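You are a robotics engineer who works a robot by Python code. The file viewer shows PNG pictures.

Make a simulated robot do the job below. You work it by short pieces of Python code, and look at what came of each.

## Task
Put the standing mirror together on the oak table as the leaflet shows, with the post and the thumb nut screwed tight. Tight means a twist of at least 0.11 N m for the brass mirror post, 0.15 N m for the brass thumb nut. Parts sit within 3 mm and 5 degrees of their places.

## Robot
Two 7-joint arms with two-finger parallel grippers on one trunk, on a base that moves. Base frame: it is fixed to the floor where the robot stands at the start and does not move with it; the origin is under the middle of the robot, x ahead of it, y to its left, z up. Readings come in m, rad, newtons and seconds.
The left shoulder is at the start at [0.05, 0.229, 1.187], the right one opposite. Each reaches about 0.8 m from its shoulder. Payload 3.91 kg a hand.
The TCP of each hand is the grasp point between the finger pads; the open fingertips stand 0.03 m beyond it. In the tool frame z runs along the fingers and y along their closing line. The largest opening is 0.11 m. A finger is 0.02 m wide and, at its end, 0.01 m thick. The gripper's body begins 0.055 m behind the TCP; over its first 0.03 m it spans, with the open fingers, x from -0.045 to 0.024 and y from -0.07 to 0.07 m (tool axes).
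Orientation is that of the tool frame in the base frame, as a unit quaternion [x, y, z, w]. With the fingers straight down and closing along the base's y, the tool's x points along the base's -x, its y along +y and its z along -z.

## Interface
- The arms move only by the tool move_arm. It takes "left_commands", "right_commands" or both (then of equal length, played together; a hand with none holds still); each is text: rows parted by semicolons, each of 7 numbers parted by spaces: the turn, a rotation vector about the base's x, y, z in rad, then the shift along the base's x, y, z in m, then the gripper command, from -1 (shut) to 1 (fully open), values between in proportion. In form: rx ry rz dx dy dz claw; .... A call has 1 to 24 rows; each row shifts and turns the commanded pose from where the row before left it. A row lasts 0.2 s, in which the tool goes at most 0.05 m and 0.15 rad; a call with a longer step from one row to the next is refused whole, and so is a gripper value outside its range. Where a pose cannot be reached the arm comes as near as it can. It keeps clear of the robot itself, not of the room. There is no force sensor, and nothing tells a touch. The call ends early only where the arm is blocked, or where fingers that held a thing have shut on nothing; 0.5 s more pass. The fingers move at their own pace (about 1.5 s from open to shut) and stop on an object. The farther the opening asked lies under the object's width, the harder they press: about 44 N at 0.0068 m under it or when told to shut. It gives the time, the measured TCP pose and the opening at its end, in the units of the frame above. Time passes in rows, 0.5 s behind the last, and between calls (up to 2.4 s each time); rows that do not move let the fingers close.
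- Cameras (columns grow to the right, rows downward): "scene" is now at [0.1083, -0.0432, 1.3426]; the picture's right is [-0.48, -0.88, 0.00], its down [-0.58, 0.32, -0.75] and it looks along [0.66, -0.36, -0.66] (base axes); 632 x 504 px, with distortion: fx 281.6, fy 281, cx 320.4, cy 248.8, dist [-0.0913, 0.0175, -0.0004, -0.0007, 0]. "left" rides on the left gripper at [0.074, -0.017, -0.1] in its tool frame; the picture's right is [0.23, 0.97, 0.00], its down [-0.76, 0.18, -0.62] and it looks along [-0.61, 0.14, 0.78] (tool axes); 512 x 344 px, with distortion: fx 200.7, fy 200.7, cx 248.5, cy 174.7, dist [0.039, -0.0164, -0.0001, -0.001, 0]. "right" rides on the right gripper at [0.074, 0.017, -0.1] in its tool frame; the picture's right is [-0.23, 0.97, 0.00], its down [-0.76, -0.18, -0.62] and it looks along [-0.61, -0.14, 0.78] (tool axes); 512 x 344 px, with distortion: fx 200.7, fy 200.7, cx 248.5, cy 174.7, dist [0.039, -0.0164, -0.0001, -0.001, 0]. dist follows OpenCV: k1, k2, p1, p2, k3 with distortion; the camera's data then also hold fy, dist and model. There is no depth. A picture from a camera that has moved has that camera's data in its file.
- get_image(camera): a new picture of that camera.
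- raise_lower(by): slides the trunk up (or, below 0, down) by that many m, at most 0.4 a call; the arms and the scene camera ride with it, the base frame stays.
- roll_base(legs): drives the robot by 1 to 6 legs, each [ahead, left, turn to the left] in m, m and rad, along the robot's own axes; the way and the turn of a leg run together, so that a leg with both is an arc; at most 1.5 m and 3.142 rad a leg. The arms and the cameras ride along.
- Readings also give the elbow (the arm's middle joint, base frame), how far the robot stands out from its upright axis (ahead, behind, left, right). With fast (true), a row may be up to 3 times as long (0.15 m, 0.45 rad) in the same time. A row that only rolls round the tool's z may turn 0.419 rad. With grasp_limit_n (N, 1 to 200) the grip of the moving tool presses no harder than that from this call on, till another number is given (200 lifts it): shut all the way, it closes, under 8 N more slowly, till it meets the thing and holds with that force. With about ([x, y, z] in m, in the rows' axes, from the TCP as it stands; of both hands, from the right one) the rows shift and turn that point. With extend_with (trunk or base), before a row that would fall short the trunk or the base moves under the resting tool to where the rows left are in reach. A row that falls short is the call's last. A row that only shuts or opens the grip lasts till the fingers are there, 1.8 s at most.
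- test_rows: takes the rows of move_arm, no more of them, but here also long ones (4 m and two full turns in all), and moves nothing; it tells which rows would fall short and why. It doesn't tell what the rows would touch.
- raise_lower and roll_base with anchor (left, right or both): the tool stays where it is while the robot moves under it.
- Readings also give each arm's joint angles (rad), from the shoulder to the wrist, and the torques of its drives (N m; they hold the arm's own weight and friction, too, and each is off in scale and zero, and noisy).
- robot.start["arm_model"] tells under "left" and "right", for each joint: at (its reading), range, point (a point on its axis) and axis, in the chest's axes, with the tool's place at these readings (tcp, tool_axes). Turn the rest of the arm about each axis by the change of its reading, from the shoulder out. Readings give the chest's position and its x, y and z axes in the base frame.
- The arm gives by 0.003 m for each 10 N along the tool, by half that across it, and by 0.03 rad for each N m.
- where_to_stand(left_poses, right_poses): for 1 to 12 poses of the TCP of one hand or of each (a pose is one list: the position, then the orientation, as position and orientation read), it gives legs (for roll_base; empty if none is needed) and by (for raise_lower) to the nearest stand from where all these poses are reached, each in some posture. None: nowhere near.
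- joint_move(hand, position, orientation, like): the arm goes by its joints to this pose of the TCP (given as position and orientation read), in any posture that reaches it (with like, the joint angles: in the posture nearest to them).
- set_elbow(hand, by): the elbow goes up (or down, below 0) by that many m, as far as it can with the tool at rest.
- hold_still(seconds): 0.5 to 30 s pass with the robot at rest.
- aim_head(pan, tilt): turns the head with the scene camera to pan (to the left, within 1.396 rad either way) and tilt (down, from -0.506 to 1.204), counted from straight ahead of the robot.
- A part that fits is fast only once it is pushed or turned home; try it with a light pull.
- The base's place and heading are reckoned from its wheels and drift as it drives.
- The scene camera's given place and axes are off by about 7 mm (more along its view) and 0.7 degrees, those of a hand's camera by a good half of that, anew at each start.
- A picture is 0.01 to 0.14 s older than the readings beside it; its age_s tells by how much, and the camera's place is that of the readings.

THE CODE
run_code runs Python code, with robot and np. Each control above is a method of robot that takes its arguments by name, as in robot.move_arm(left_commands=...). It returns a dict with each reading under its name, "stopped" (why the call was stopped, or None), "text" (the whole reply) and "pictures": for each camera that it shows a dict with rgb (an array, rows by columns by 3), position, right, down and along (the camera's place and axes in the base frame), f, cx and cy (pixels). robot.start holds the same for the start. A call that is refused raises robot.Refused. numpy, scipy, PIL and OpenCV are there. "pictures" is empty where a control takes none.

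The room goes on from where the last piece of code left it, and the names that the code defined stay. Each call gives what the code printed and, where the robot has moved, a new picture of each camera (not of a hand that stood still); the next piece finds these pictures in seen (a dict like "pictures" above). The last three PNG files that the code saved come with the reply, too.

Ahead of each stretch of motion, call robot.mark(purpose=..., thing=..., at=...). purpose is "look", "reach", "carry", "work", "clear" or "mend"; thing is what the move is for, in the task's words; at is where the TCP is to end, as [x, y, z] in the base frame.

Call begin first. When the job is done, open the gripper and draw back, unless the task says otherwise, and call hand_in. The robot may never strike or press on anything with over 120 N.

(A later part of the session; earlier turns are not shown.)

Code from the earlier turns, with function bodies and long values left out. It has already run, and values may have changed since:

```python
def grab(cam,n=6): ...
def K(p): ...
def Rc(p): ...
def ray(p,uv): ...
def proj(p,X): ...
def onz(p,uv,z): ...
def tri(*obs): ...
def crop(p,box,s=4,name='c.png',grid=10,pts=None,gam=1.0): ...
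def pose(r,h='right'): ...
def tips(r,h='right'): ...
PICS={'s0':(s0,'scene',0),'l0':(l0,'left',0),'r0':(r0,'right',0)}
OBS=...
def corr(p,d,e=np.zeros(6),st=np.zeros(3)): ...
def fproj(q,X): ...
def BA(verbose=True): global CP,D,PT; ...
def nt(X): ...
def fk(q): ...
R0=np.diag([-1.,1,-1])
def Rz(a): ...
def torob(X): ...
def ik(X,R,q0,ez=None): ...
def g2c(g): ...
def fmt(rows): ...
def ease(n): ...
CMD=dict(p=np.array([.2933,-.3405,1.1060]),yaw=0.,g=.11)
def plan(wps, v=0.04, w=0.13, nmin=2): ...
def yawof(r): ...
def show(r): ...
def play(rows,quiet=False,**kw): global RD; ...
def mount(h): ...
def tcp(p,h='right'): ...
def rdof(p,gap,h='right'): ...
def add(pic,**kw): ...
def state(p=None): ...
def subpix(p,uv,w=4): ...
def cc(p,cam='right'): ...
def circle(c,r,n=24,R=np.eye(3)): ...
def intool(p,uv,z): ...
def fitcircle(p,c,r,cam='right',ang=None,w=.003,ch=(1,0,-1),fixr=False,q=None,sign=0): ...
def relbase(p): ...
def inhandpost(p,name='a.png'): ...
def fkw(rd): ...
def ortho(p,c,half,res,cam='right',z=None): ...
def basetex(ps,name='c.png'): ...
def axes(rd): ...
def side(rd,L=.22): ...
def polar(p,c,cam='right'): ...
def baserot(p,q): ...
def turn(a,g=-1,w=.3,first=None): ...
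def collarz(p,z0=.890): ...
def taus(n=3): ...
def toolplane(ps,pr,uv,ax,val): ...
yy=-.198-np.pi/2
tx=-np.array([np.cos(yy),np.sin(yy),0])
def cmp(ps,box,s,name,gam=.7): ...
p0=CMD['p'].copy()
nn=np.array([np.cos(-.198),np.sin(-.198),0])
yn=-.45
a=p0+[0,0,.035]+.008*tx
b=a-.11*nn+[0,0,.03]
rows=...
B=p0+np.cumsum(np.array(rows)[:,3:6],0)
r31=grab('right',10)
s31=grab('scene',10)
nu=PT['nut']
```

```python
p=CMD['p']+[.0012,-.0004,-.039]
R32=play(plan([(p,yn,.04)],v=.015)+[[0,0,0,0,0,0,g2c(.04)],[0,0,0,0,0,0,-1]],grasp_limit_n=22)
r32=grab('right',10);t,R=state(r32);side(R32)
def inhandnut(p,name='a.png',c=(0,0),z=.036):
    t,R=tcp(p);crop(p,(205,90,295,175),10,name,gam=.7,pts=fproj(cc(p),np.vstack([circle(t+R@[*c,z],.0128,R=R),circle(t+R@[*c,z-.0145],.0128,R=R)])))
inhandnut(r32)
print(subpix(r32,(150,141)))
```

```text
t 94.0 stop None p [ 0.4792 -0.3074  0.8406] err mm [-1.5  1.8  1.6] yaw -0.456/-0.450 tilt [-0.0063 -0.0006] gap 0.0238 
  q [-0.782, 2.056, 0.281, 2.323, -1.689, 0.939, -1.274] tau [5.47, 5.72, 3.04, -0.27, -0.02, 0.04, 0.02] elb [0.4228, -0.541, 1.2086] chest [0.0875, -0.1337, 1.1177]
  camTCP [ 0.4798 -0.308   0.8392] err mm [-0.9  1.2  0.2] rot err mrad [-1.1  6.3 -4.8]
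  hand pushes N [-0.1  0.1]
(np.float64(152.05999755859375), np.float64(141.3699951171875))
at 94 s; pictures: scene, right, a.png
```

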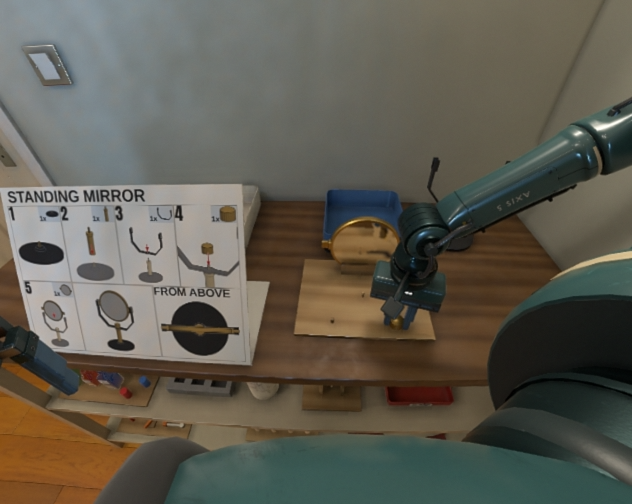

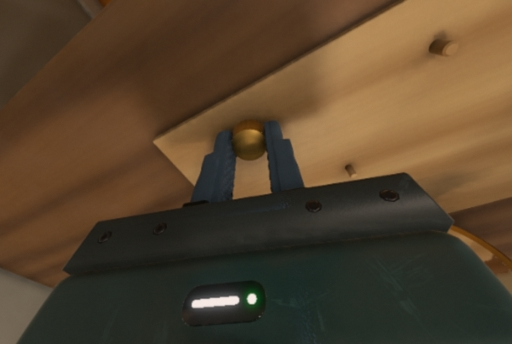

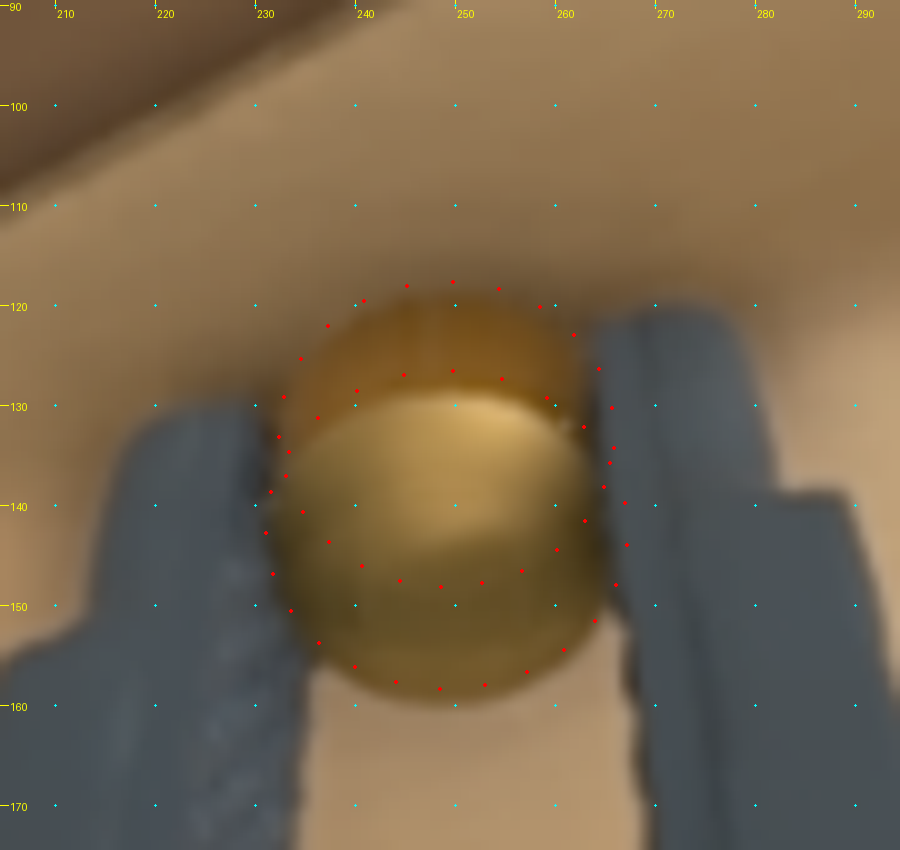

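```python
robot.mark(purpose='carry',thing='brass thumb nut',at=[.7235,-.538,.932])
CMD['g']=0;p0=CMD['p'].copy()
rows=plan([((p0[0],p0[1],.875),yn,0),((.515,-.41,.95),yn,0),((.63,-.515,.99),yn,0),((.7235,-.5388,.98),yn,0)],v=.04)
print(len(rows),robot.test_rows(right_commands=fmt(rows))['text'])
R33=play(rows)
r33=grab('right',20);s33=grab('scene');t,R=state(r33);side(R33);c=relbase(r33)
crop(r33,(195,60,305,175),9,'a.png',gam=.6,pts=fproj(cc(r33),np.vstack([circle([c[0],c[1],.905],.003,12),circle([c[0],c[1],.893],.013)])))
crop(s33,(405,140,525,260),8,'b.png',gam=.7)
print([intool(r32,uv,z) for uv,z in(((249.5,119.3),.0355),((249.5,128.7),.0205),((249,160.3),.0205))])
```

```text
17 every row is in reach
t 98.0 stop None p [ 0.7217 -0.5366  0.9799] err mm [-1.8  2.2 -0.1] yaw -0.456/-0.450 tilt [-0.0048 -0.003 ] gap 0.0237 
  q [-0.773, 2.084, 0.354, 1.031, -1.005, 1.381, -2.634] tau [8.1, 10.09, 3.12, -3.43, -0.09, -0.01, 0.08] elb [0.4278, -0.5338, 1.2174] chest [0.0875, -0.1337, 1.118]
  camTCP [ 0.7222 -0.5368  0.9785] err mm [-1.3  2.  -1.5] rot err mrad [-0.8  6.6 -2.7]
  hand pushes N [ 0.3 -0.2]
  base seen [ 0.7237 -0.5369  0.803 ] 0.0649 64  TCP rel base mm [-1.5  0.1] z by size 0.9790
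[array([0.0114, 0.0029, 0.0355]), array([0.0114, 0.0029, 0.0205]), array([-0.0135, -0.0032,  0.0205])]
at 98 s; pictures: scene, right, a.png, b.png
```

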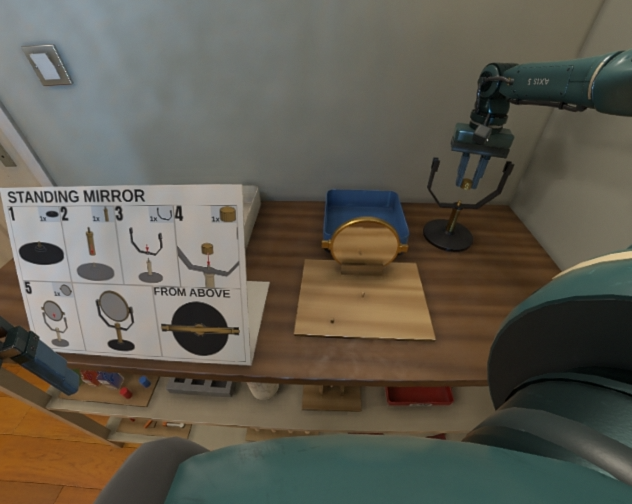

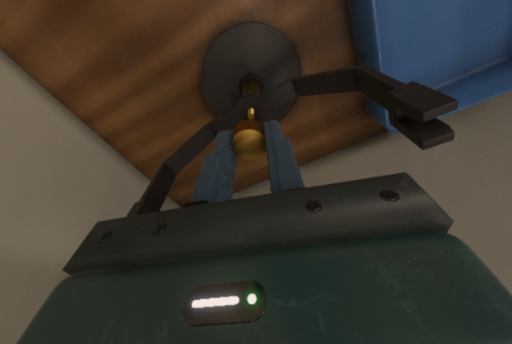

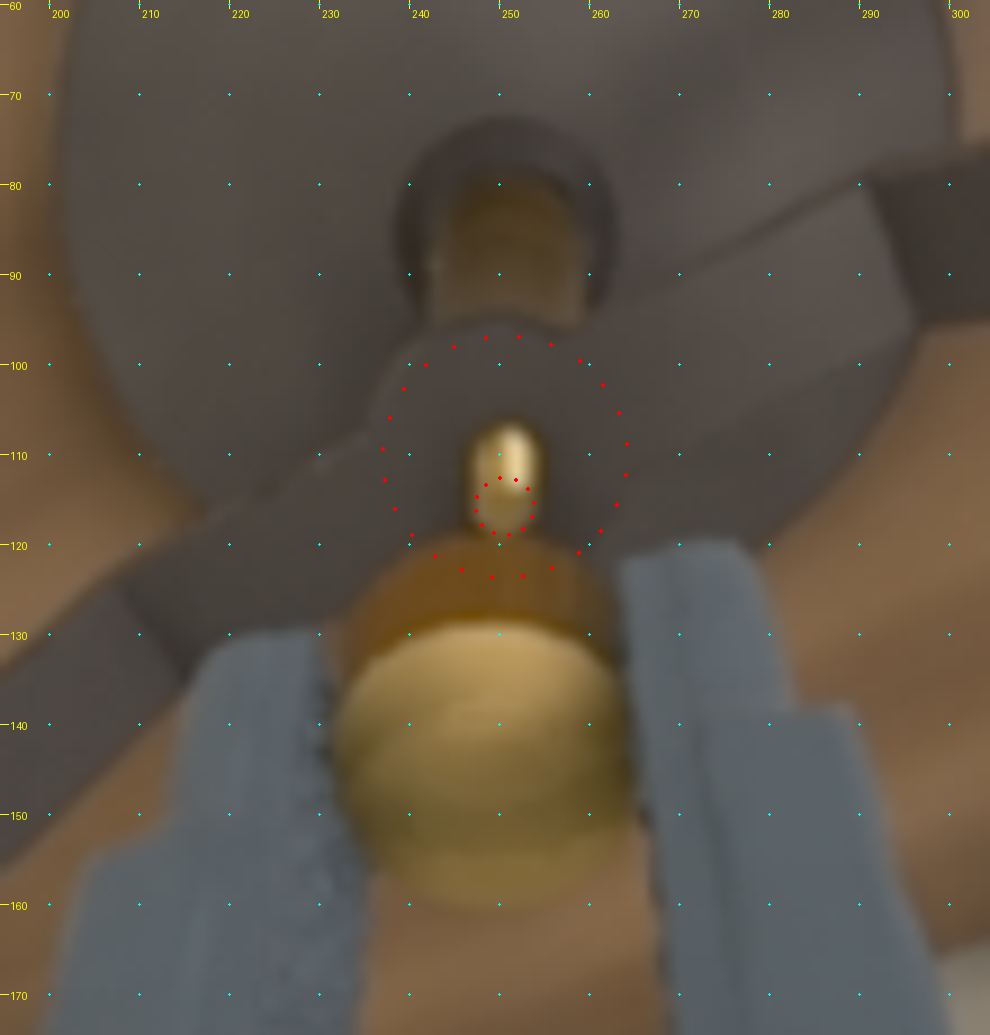

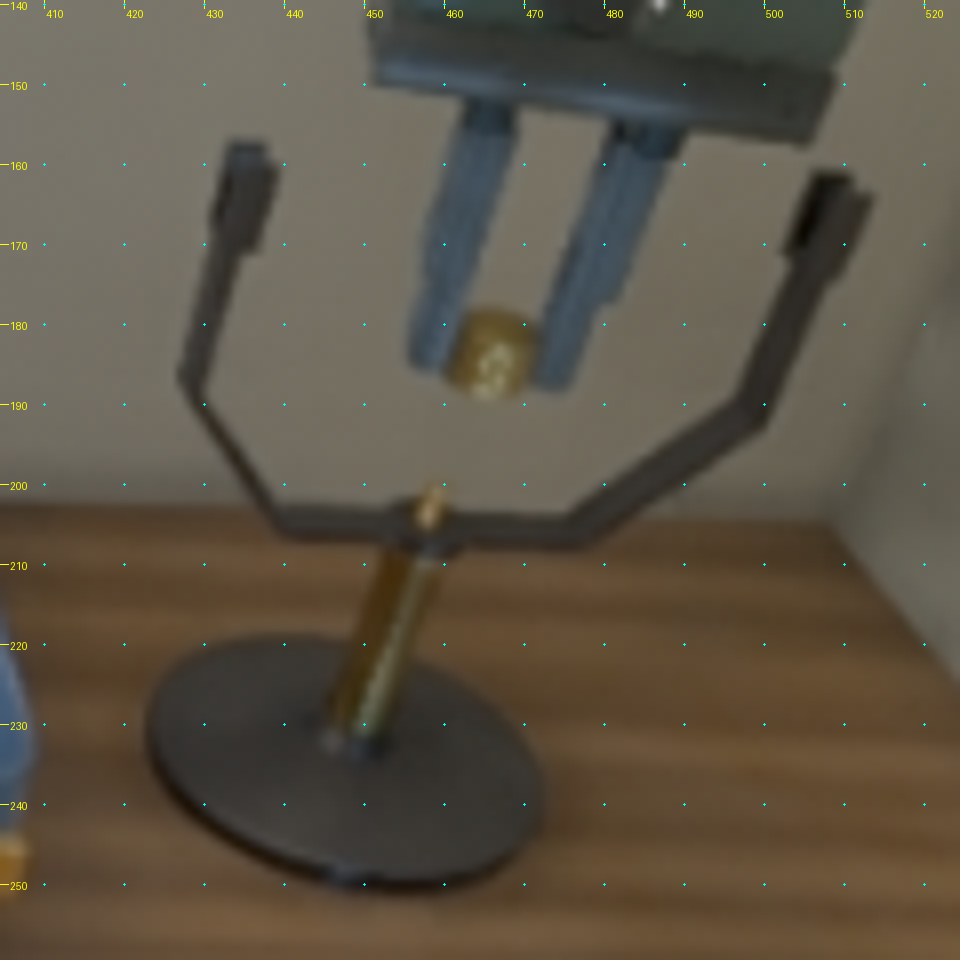

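```python
hn=np.array([-.001,-.0002,.0355])
R34=play(plan([(CMD['p']+[.0008,.0004,-.036],yn,0)],v=.012))
r34=grab('right',20);s34=grab('scene');t,R=state(r34);side(R34);c=relbase(r34);print('nut-post mm',((t+R@hn-c)*1000).round(1))
crop(r34,(195,60,305,175),7,'a.png',gam=.6,pts=fproj(cc(r34),np.vstack([circle([c[0],c[1],.905],.003,12),circle([c[0],c[1],.893],.013)])))
crop(s34,(405,130,525,250),7,'b.png',gam=.7)
crop(r33,(350,55,470,160),9,'c.png',gam=.5)
```

```text
t 99.2 stop None p [ 0.7226 -0.5367  0.9422] err mm [-1.7  1.7 -1.8] yaw -0.456/-0.450 tilt [-0.0063 -0.0006] gap 0.0237 
  q [-0.855, 2.072, 0.358, 1.042, -0.991, 1.299, -2.635] tau [7.78, 10.37, 3.44, -3.91, 0.01, 0.0, -0.03] elb [0.4331, -0.5355, 1.2061] chest [0.0876, -0.1337, 1.118]
  camTCP [ 0.723  -0.5376  0.9419] err mm [-1.3  0.8 -2.1] rot err mrad [-0.7  6.9 -4.9]
  hand pushes N [0.2 0.2]
  base seen [ 0.7246 -0.5369  0.803 ] 0.065 63  TCP rel base mm [-1.6 -0.7] z by size 0.9419
nut-post mm [ -1.   -1.4 103.4]
at 99 s; pictures: scene, right, a.png, b.png, c.png
```

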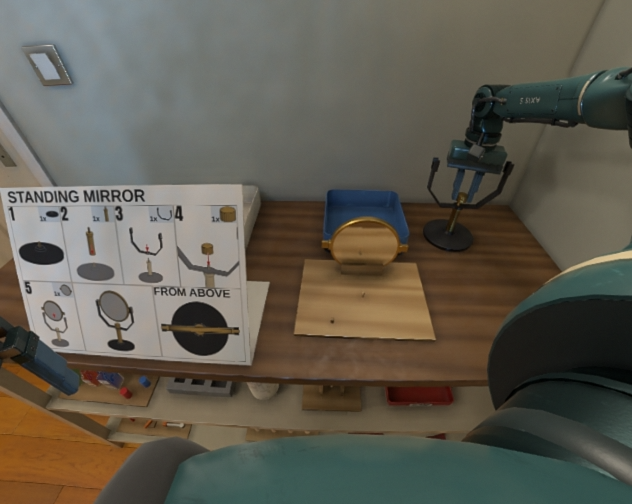

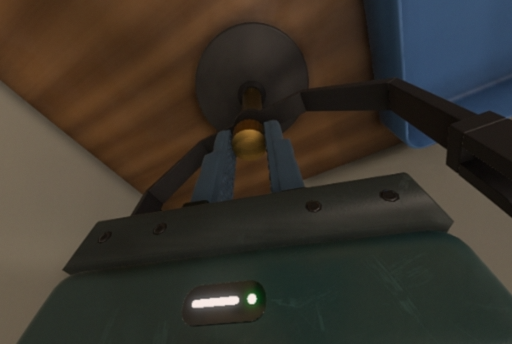

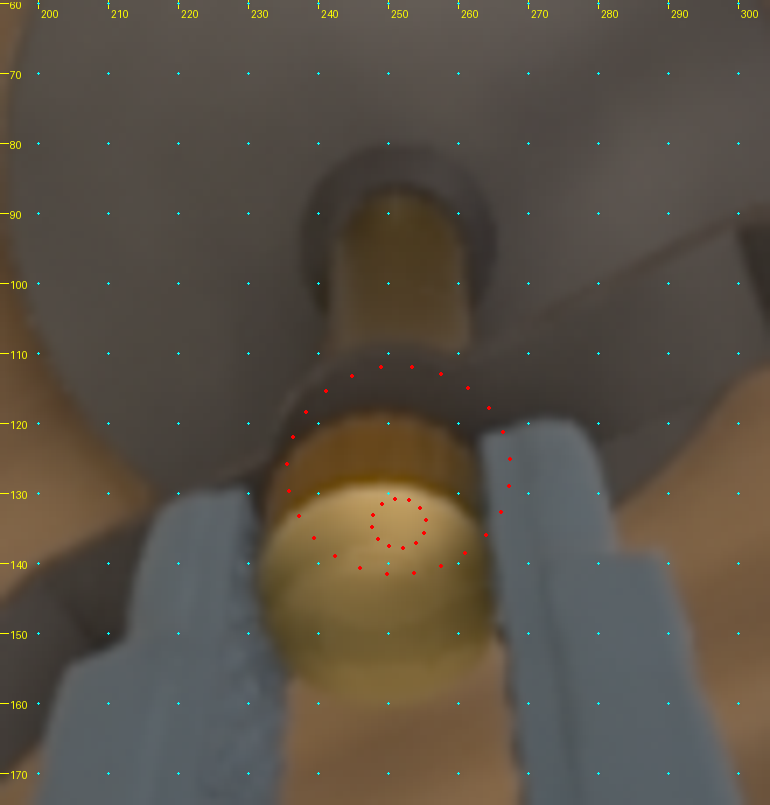

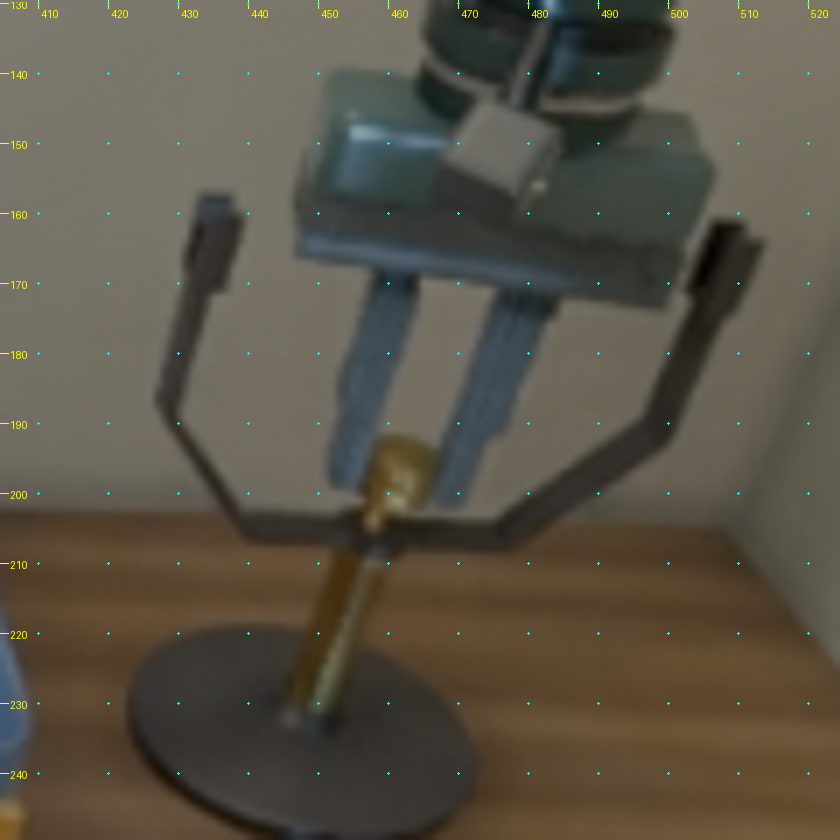

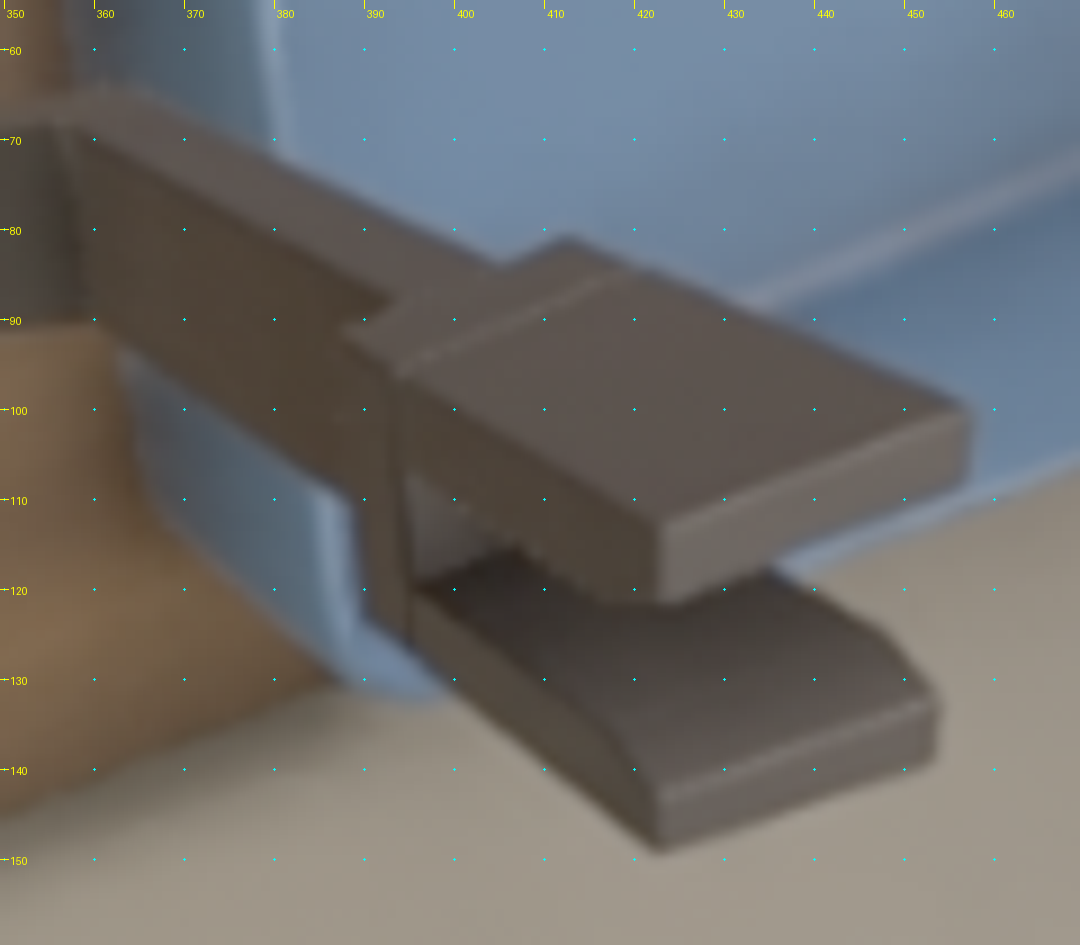

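```python
R35=play([[0,0,0,.0009,.0012,0,-1],[0,0,0,0,0,-.001,-1]]+[[0,0,0,0,0,-.0015,-1]]*3)
r35=grab('right',10);s35=grab('scene');t,R=state(r35);side(R35);c=relbase(r35);print('nut-post mm',((t+R@hn-c)*1000).round(1))
inhandnut(r35,c=hn[:2],z=hn[2])
crop(s35,(430,175,490,235),12,'b.png',gam=.7)
```

```text
t 100.4 stop None p [ 0.7238 -0.5347  0.9405] err mm [-1.4  2.5  2. ] yaw -0.456/-0.450 tilt [-0.0048 -0.003 ] gap 0.0237 
  q [-0.871, 2.077, 0.363, 1.037, -0.986, 1.288, -2.635] tau [7.01, 9.94, 3.09, -2.82, 0.17, -0.09, 0.08] elb [0.4339, -0.5309, 1.2056] chest [0.0872, -0.1337, 1.1181]
  camTCP [ 0.7242 -0.5361  0.9388] err mm [-1.   1.1  0.3] rot err mrad [-2.3  5.1 -4.6]
  hand pushes N [0.6 1. ]
  base seen [ 0.7241 -0.5373  0.803 ] 0.0649 65  TCP rel base mm [0.1 1.2] z by size 0.9392
nut-post mm [  0.7   0.5 100.3]
at 100 s; pictures: scene, a.png, b.png
```

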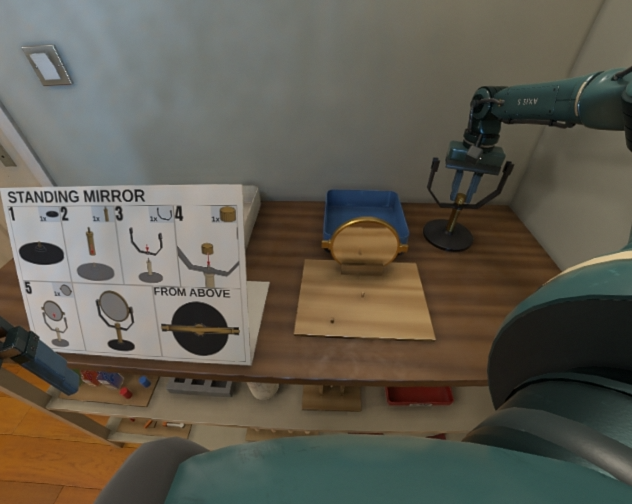

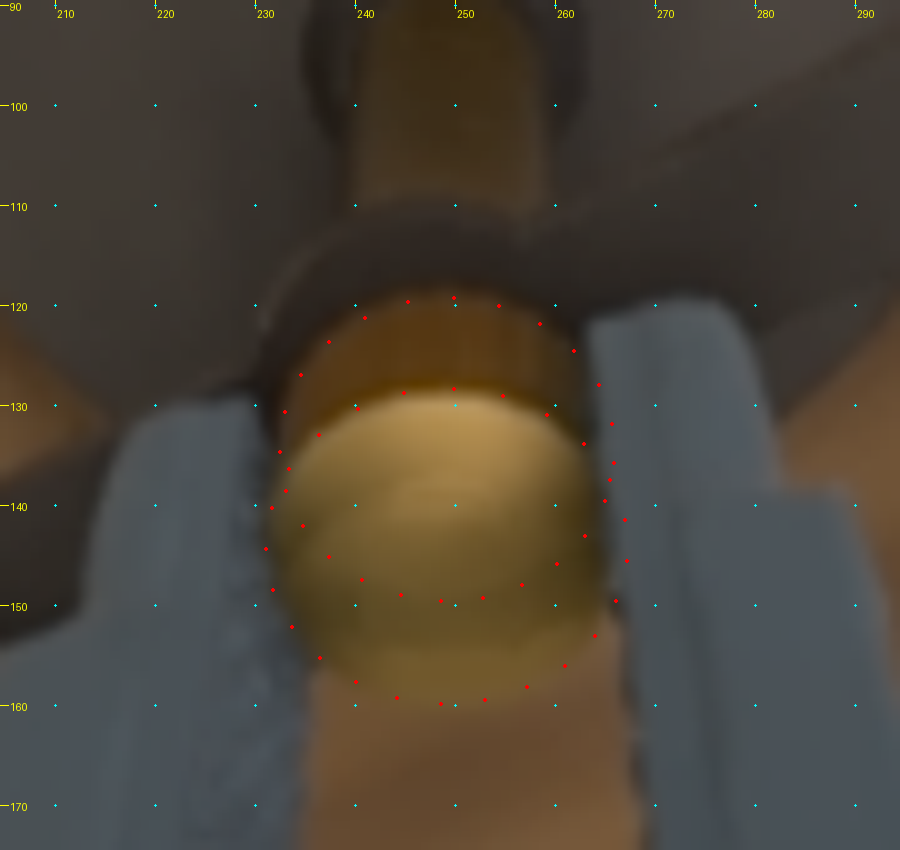

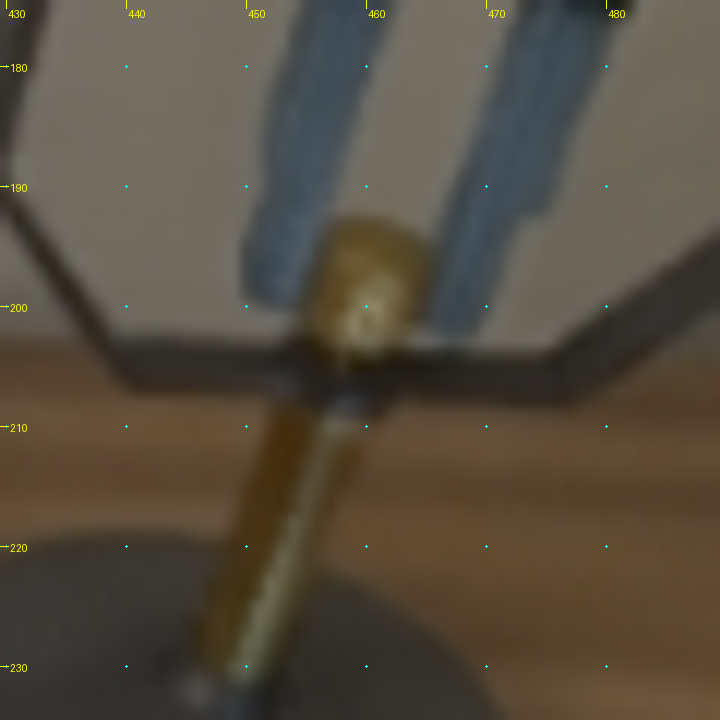

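```python
R36=play([[0,0,0,-.0006,-.0006,0,-1],[0,0,0,0,0,-.001,-1],[0,0,0,0,0,-.0015,-1],[0,0,0,0,0,-.0015,-1]])
r36=grab('right',10);s36=grab('scene');t,R=state(r36);side(R36);c=relbase(r36);print('nut-post mm',((t+R@hn-c)*1000).round(1))
inhandnut(r36,c=hn[:2],z=hn[2])
```

```text
t 101.3 stop None p [ 0.7232 -0.535   0.9348] err mm [-1.4  2.8  0.3] yaw -0.456/-0.450 tilt [-0.0063 -0.0006] gap 0.0237 
  q [-0.876, 2.073, 0.361, 1.04, -0.986, 1.281, -2.635] tau [7.8, 9.37, 3.44, -3.44, -0.03, -0.02, 0.06] elb [0.4375, -0.5308, 1.2035] chest [0.0876, -0.1337, 1.118]
  camTCP [ 0.7234 -0.537   0.9354] err mm [-1.2  0.8  0.9] rot err mrad [-0.5  7.1 -5.3]
  hand pushes N [0.3 0.1]
  base seen [ 0.724  -0.5374  0.803 ] 0.0652 64  TCP rel base mm [-0.6  0.4] z by size 0.9347
nut-post mm [-0.1 -0.2 96.9]
at 101 s; pictures: scene, right, a.png
```

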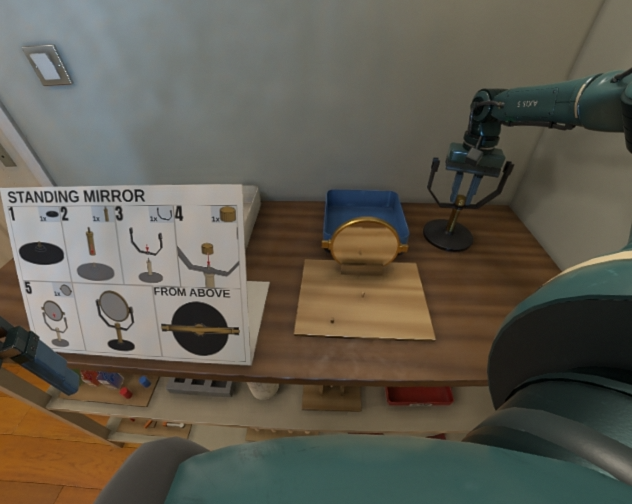

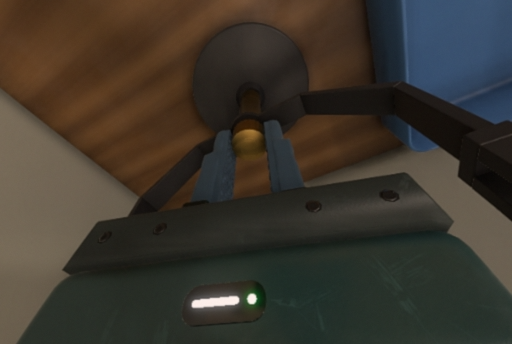

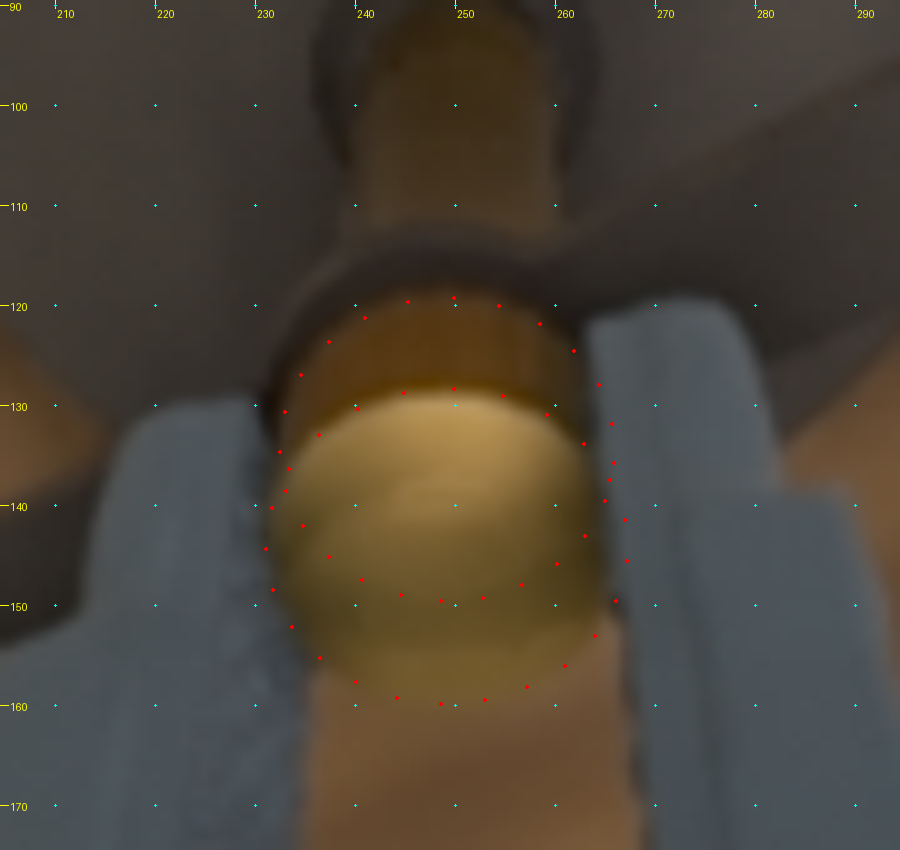

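```python
robot.mark(purpose='work',thing='brass thumb nut',at=[.7235,-.538,.928])
def turnabout(a,e,dz=0,w=.145):
    for n in range(1,80):
        d=np.diff(ease(n))*a
        if np.abs(d).max()<=w: break
    if n>24: n=int(np.ceil(abs(a)/w))+1;d=np.r_[.5,np.ones(n-2),.5];d=d/d.sum()*a
    y=CMD['yaw'];rows=[]
    for s in d:
        v=(Rz(y)-Rz(y+s))@R0@np.array([e[0],e[1],0]);y+=s;rows.append([0,0,s,v[0],v[1],dz*s/a,-1])
    return rows
R37=play([[0,0,0,0,0,-.0017,-1]]*3+turnabout(-.7,hn))
r37=grab('right',10);s37=grab('scene');t,R=state(r37);side(R37);c=relbase(r37);print('nut-post mm',((t+R@hn-c)*1000).round(1))
inhandnut(r37,c=hn[:2],z=hn[2])
crop(s37,(405,120,525,250),8,'b.png',gam=.7)
```

```text
t 103.6 stop None p [ 0.7233 -0.5356  0.9328] err mm [-1.9  1.8  3.4] yaw -1.150/-1.150 tilt [-0.005   0.0033] gap 0.0237 
  q [-0.86, 2.108, 0.271, 1.038, -0.904, 1.237, -1.97] tau [6.87, 9.74, 2.82, -2.1, 0.49, -0.13, 0.06] elb [0.4397, -0.5295, 1.2092] chest [0.0871, -0.1336, 1.118]
  camTCP [ 0.7252 -0.5388  0.9315] err mm [ 0.1 -1.3  2.1] rot err mrad [2.  2.5 2.5]
  hand pushes N [0.8 2.6]
  base seen [ 0.7254 -0.5392  0.803 ] 0.0651 65  TCP rel base mm [-0.2  0.4] z by size 0.9312
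nut-post mm [-0.  -0.5 93. ]
at 104 s; pictures: scene, right, a.png, b.png
```

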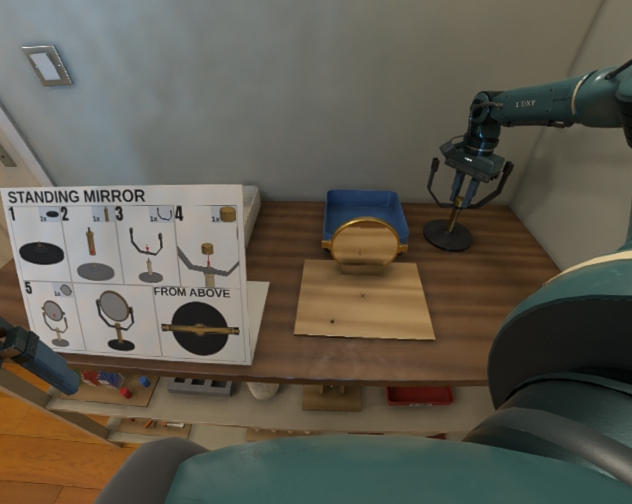

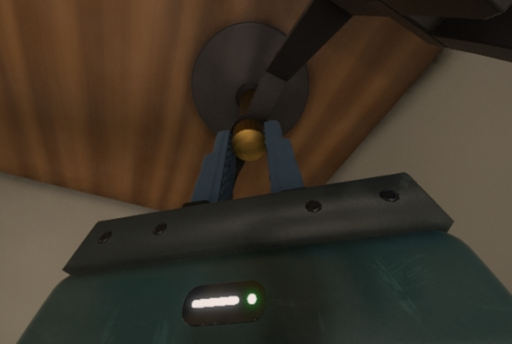

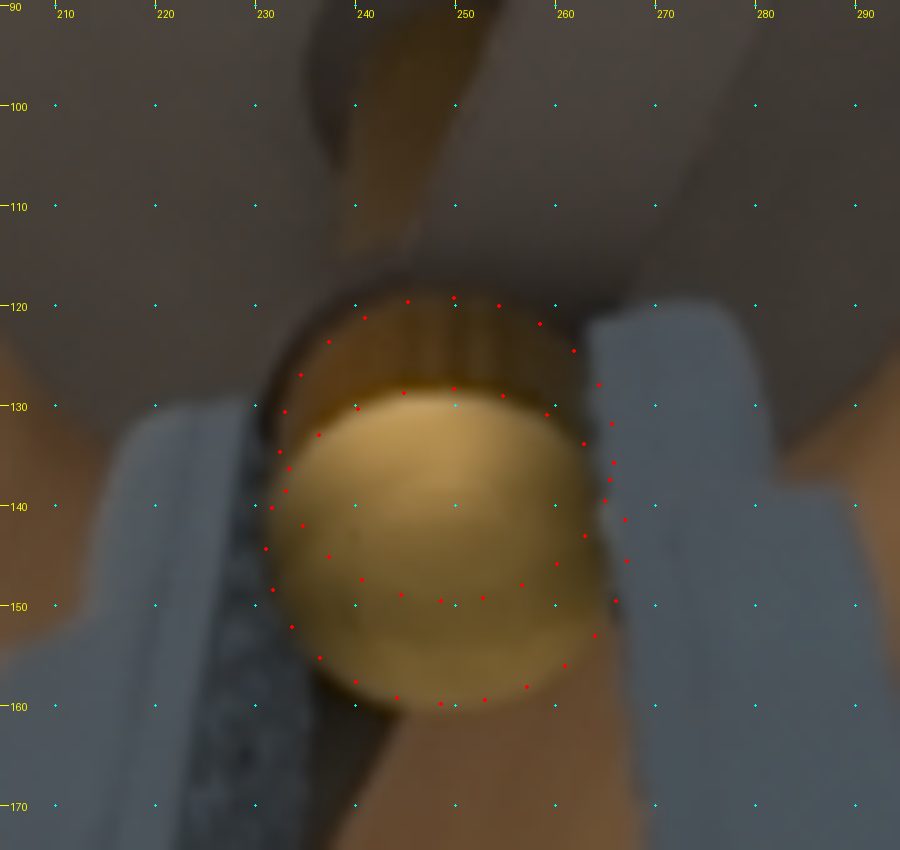

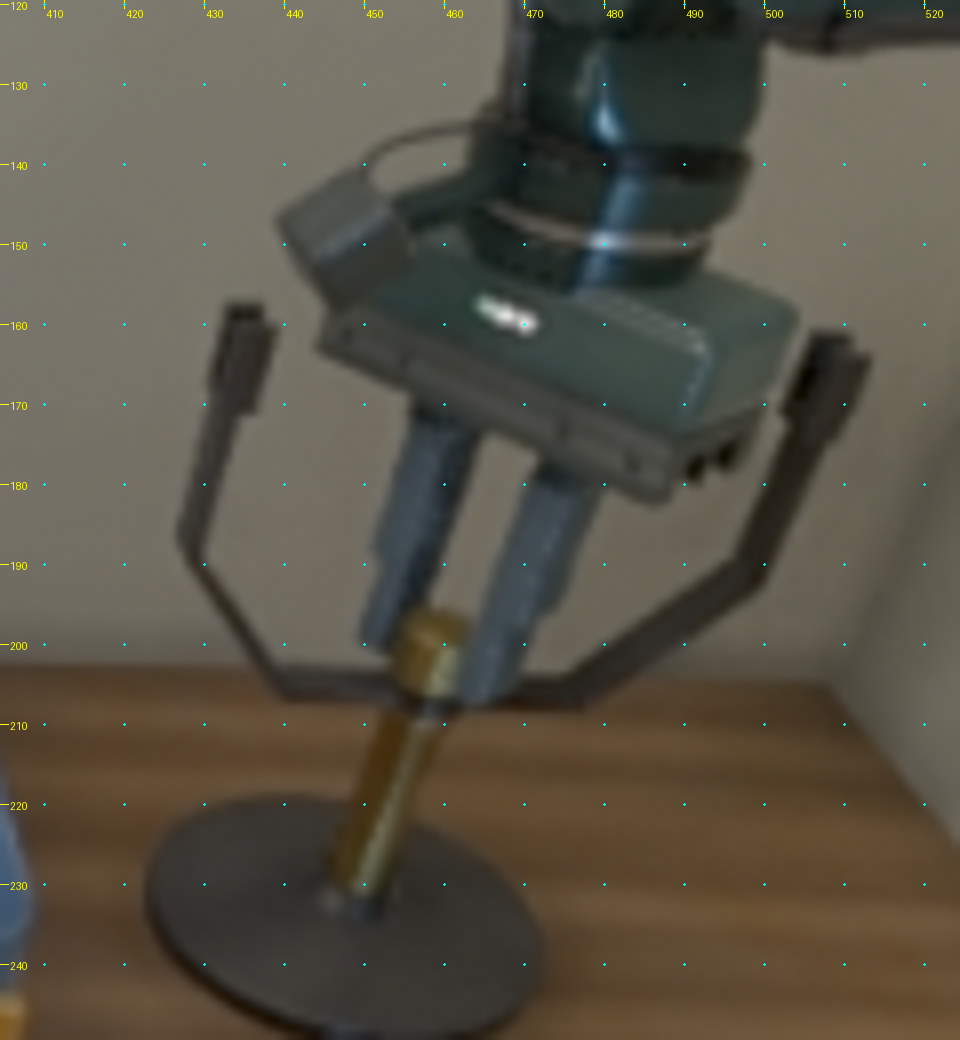

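```python
R38=play(turnabout(-2.5,hn,dz=-.0008))
r38=grab('right',10);s38=grab('scene');t,R=state(r38);side(R38);c=relbase(r38);print('nut-post mm',((t+R@hn-c)*1000).round(1))
inhandnut(r38,c=hn[:2],z=hn[2])
crop(s38,(405,120,525,250),6,'b.png',gam=.7)
```

```text
t 107.7 stop None p [ 0.7218 -0.5353  0.9319] err mm [-4.4  3.8  3.3] yaw -3.649/-3.650 tilt [-0.0077  0.0103] gap 0.0237 
  q [-0.836, 2.307, -0.113, 1.038, -0.469, 1.108, 0.353] tau [7.95, 9.13, 1.6, -6.63, -0.32, -1.34, 0.1] elb [0.4545, -0.4845, 1.2431] chest [0.0866, -0.1334, 1.1174]
  camTCP [ 0.7236 -0.5379  0.9313] err mm [-2.6  1.1  2.7] rot err mrad [ 7.5  7.1 -0.7]
  hand pushes N [ 6.  -2.4]
  base seen [ 0.722  -0.5372  0.803 ] 0.0654 63  TCP rel base mm [ 1.6 -0.7] z by size 0.9299
nut-post mm [ 0.5  0.2 92.8]
at 108 s; pictures: scene, right, a.png, b.png
```

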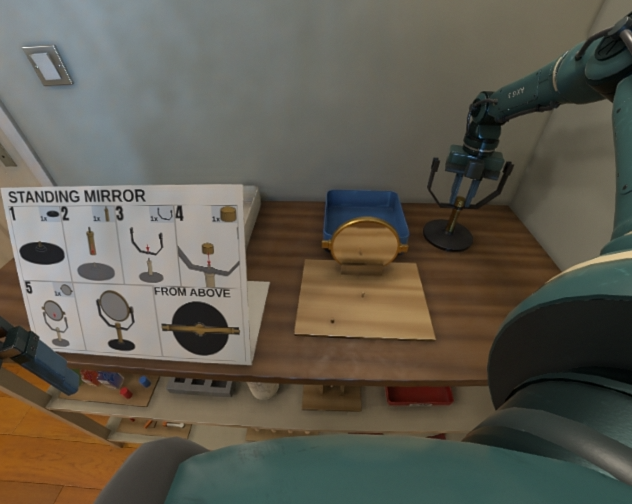

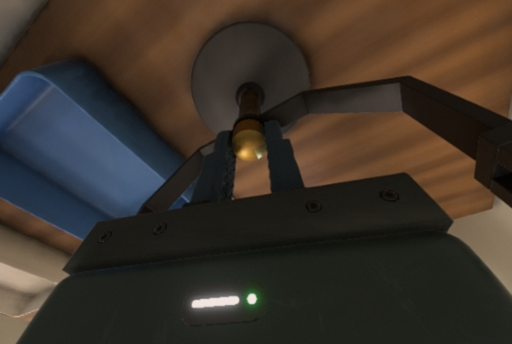

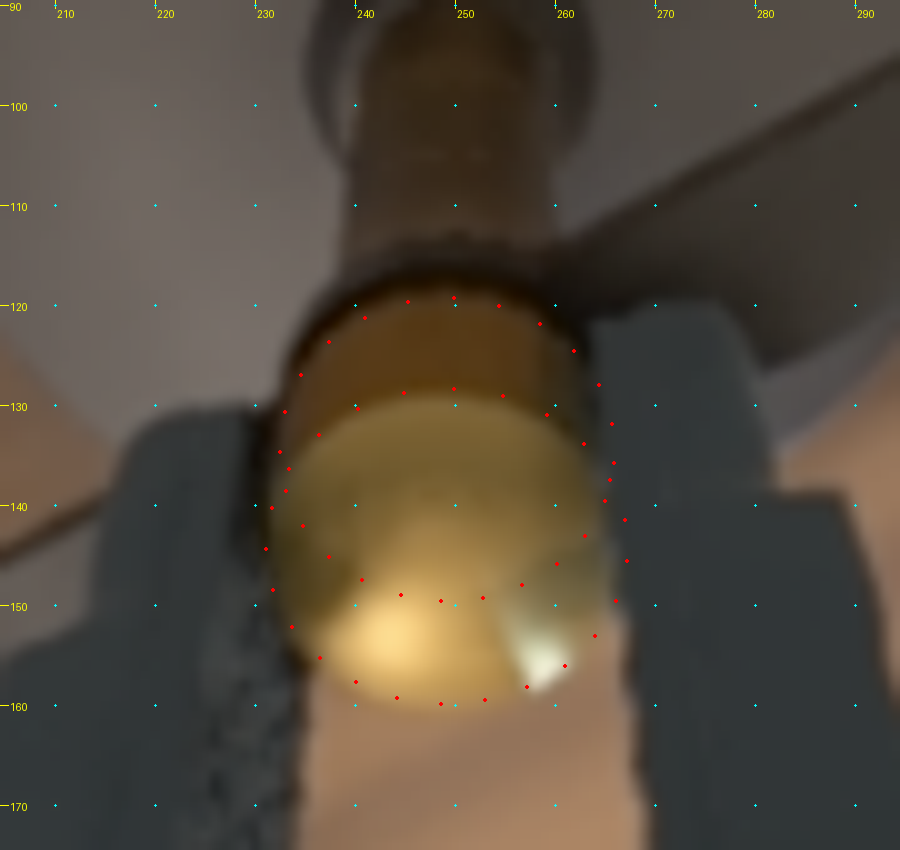

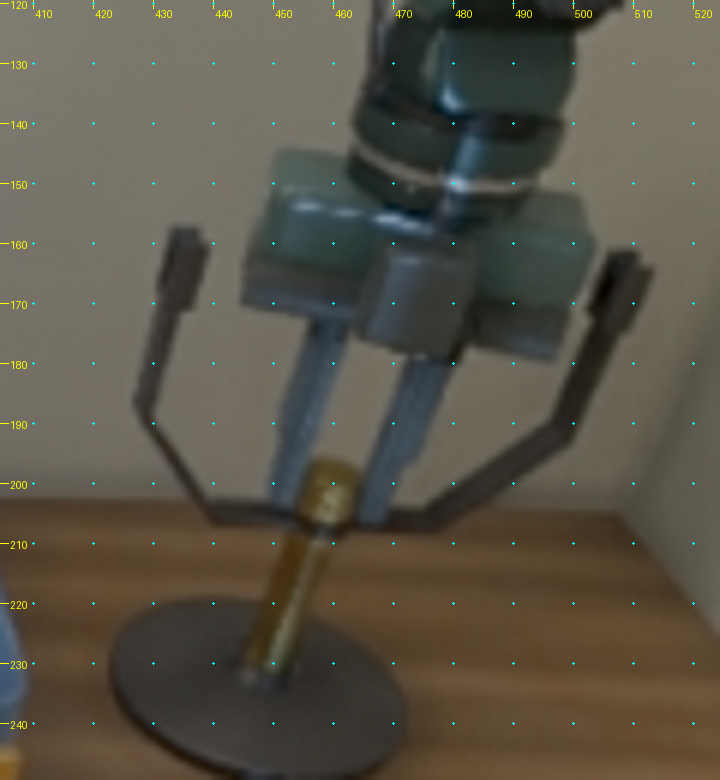

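```python
rows=turnabout(-2.45,hn,dz=-.0004);rows[0][3]-=.0005;rows[0][4]+=.0003
R39=play(rows)
r39=grab('right',10);s39=grab('scene');t,R=state(r39);side(R39);c=relbase(r39);print('nut-post mm',((t+R@hn-c)*1000).round(1))
inhandnut(r39,c=hn[:2],z=hn[2]);print(CMD)
```

```text
t 112.8 stop None p [ 0.7242 -0.5351  0.9301] err mm [0.3 3.  1.9] yaw -6.101/-6.100 tilt [-0.0002  0.002 ] gap 0.0237 
  q [-0.862, 2.412, -0.278, 1.044, -0.243, 1.059, 2.698] tau [8.1, 6.95, 0.16, -5.03, -0.25, 0.04, 0.1] elb [0.4658, -0.4614, 1.2534] chest [0.0871, -0.1338, 1.1175]
  camTCP [ 0.7233 -0.5378  0.9295] err mm [-0.6  0.3  1.3] rot err mrad [-0.6  3.  -0.9]
  hand pushes N [-0.2 -1.1]
  base seen [ 0.7233 -0.5377  0.803 ] 0.0648 62  TCP rel base mm [-0.  -0.1] z by size 0.9302
nut-post mm [ 0.9 -0.1 91. ]
{'p': array([ 0.72389375, -0.53810056,  0.9282    ]), 'yaw': np.float64(-6.1), 'g': np.float64(0.0)}
at 113 s; pictures: scene, right, a.png
```

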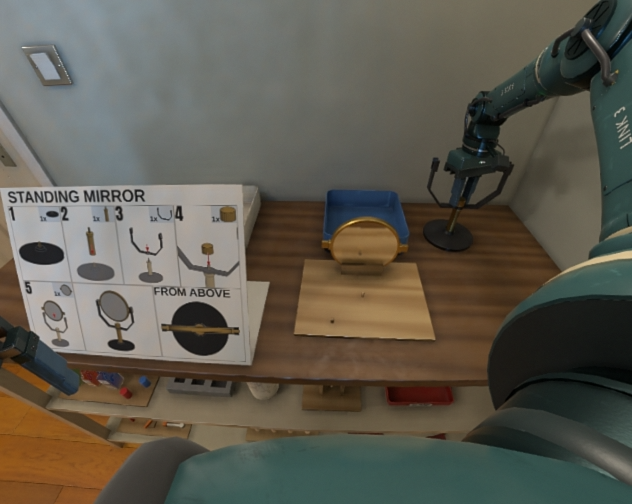

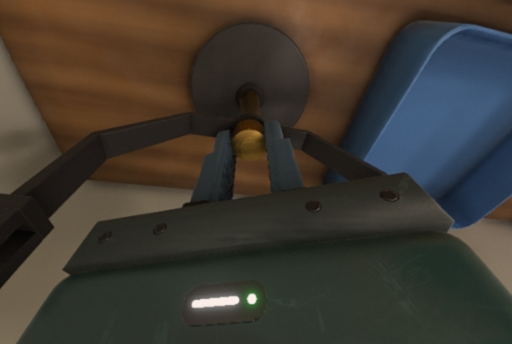

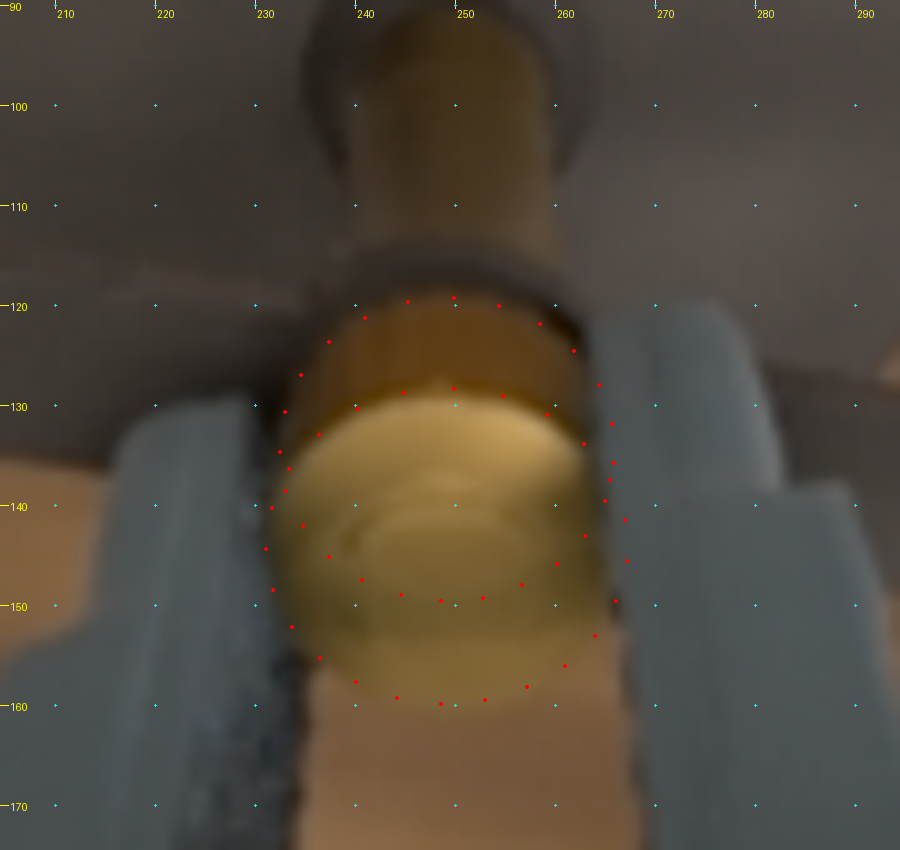

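```python
gn=g2c(.04)
rows=[[0,0,0,0,0,.002,gn],[0,0,0,0,0,0,gn]]+turn(5.7,g=gn,w=.41,first=(.0008,-.0001,0))+[[0,0,0,0,0,0,-1]]
print(len(rows));play(rows)
R40=play(turn(-2.9,first=(-.0003,0,-.0028)))
r40=grab('right',20);t,R=state(r40);side(R40);c=relbase(r40)
inhandnut(r40,c=hn[:2],z=hn[2])
```

```text
24
t 118.9 stop None p [ 0.7243 -0.5355  0.9306] err mm [-0.4  2.7  0.4] yaw -0.399/-0.400 tilt [-0.0028 -0.0035] gap 0.0241 
  q [-0.929, 2.026, 0.49, 1.042, -1.082, 1.314, -2.662] tau [7.44, 9.28, 3.26, -3.15, -0.04, 0.12, 0.02] elb [0.4326, -0.5419, 1.1916] chest [0.088, -0.133, 1.1162]
t 122.3 stop None p [ 0.7231 -0.5359  0.9314] err mm [-1.3  2.3  4. ] yaw -3.302/-3.300 tilt [-0.0035  0.0063] gap 0.0241 
  q [-0.84, 2.149, 0.175, 1.044, -0.813, 1.201, 0.152] tau [7.61, 10.31, 2.78, -5.2, -0.21, -0.91, 0.09] elb [0.4401, -0.5205, 1.2191] chest [0.0868, -0.1343, 1.1172]
  camTCP [ 0.7242 -0.538   0.9299] err mm [-0.2  0.2  2.5] rot err mrad [ 5.3  3.5 -1.5]
  hand pushes N [ 4.4 -0.9]
  base seen [ 0.7233 -0.5376  0.803 ] 0.0651 59  TCP rel base mm [ 0.9 -0.4] z by size 0.9295
at 122 s; pictures: scene, right, a.png
```

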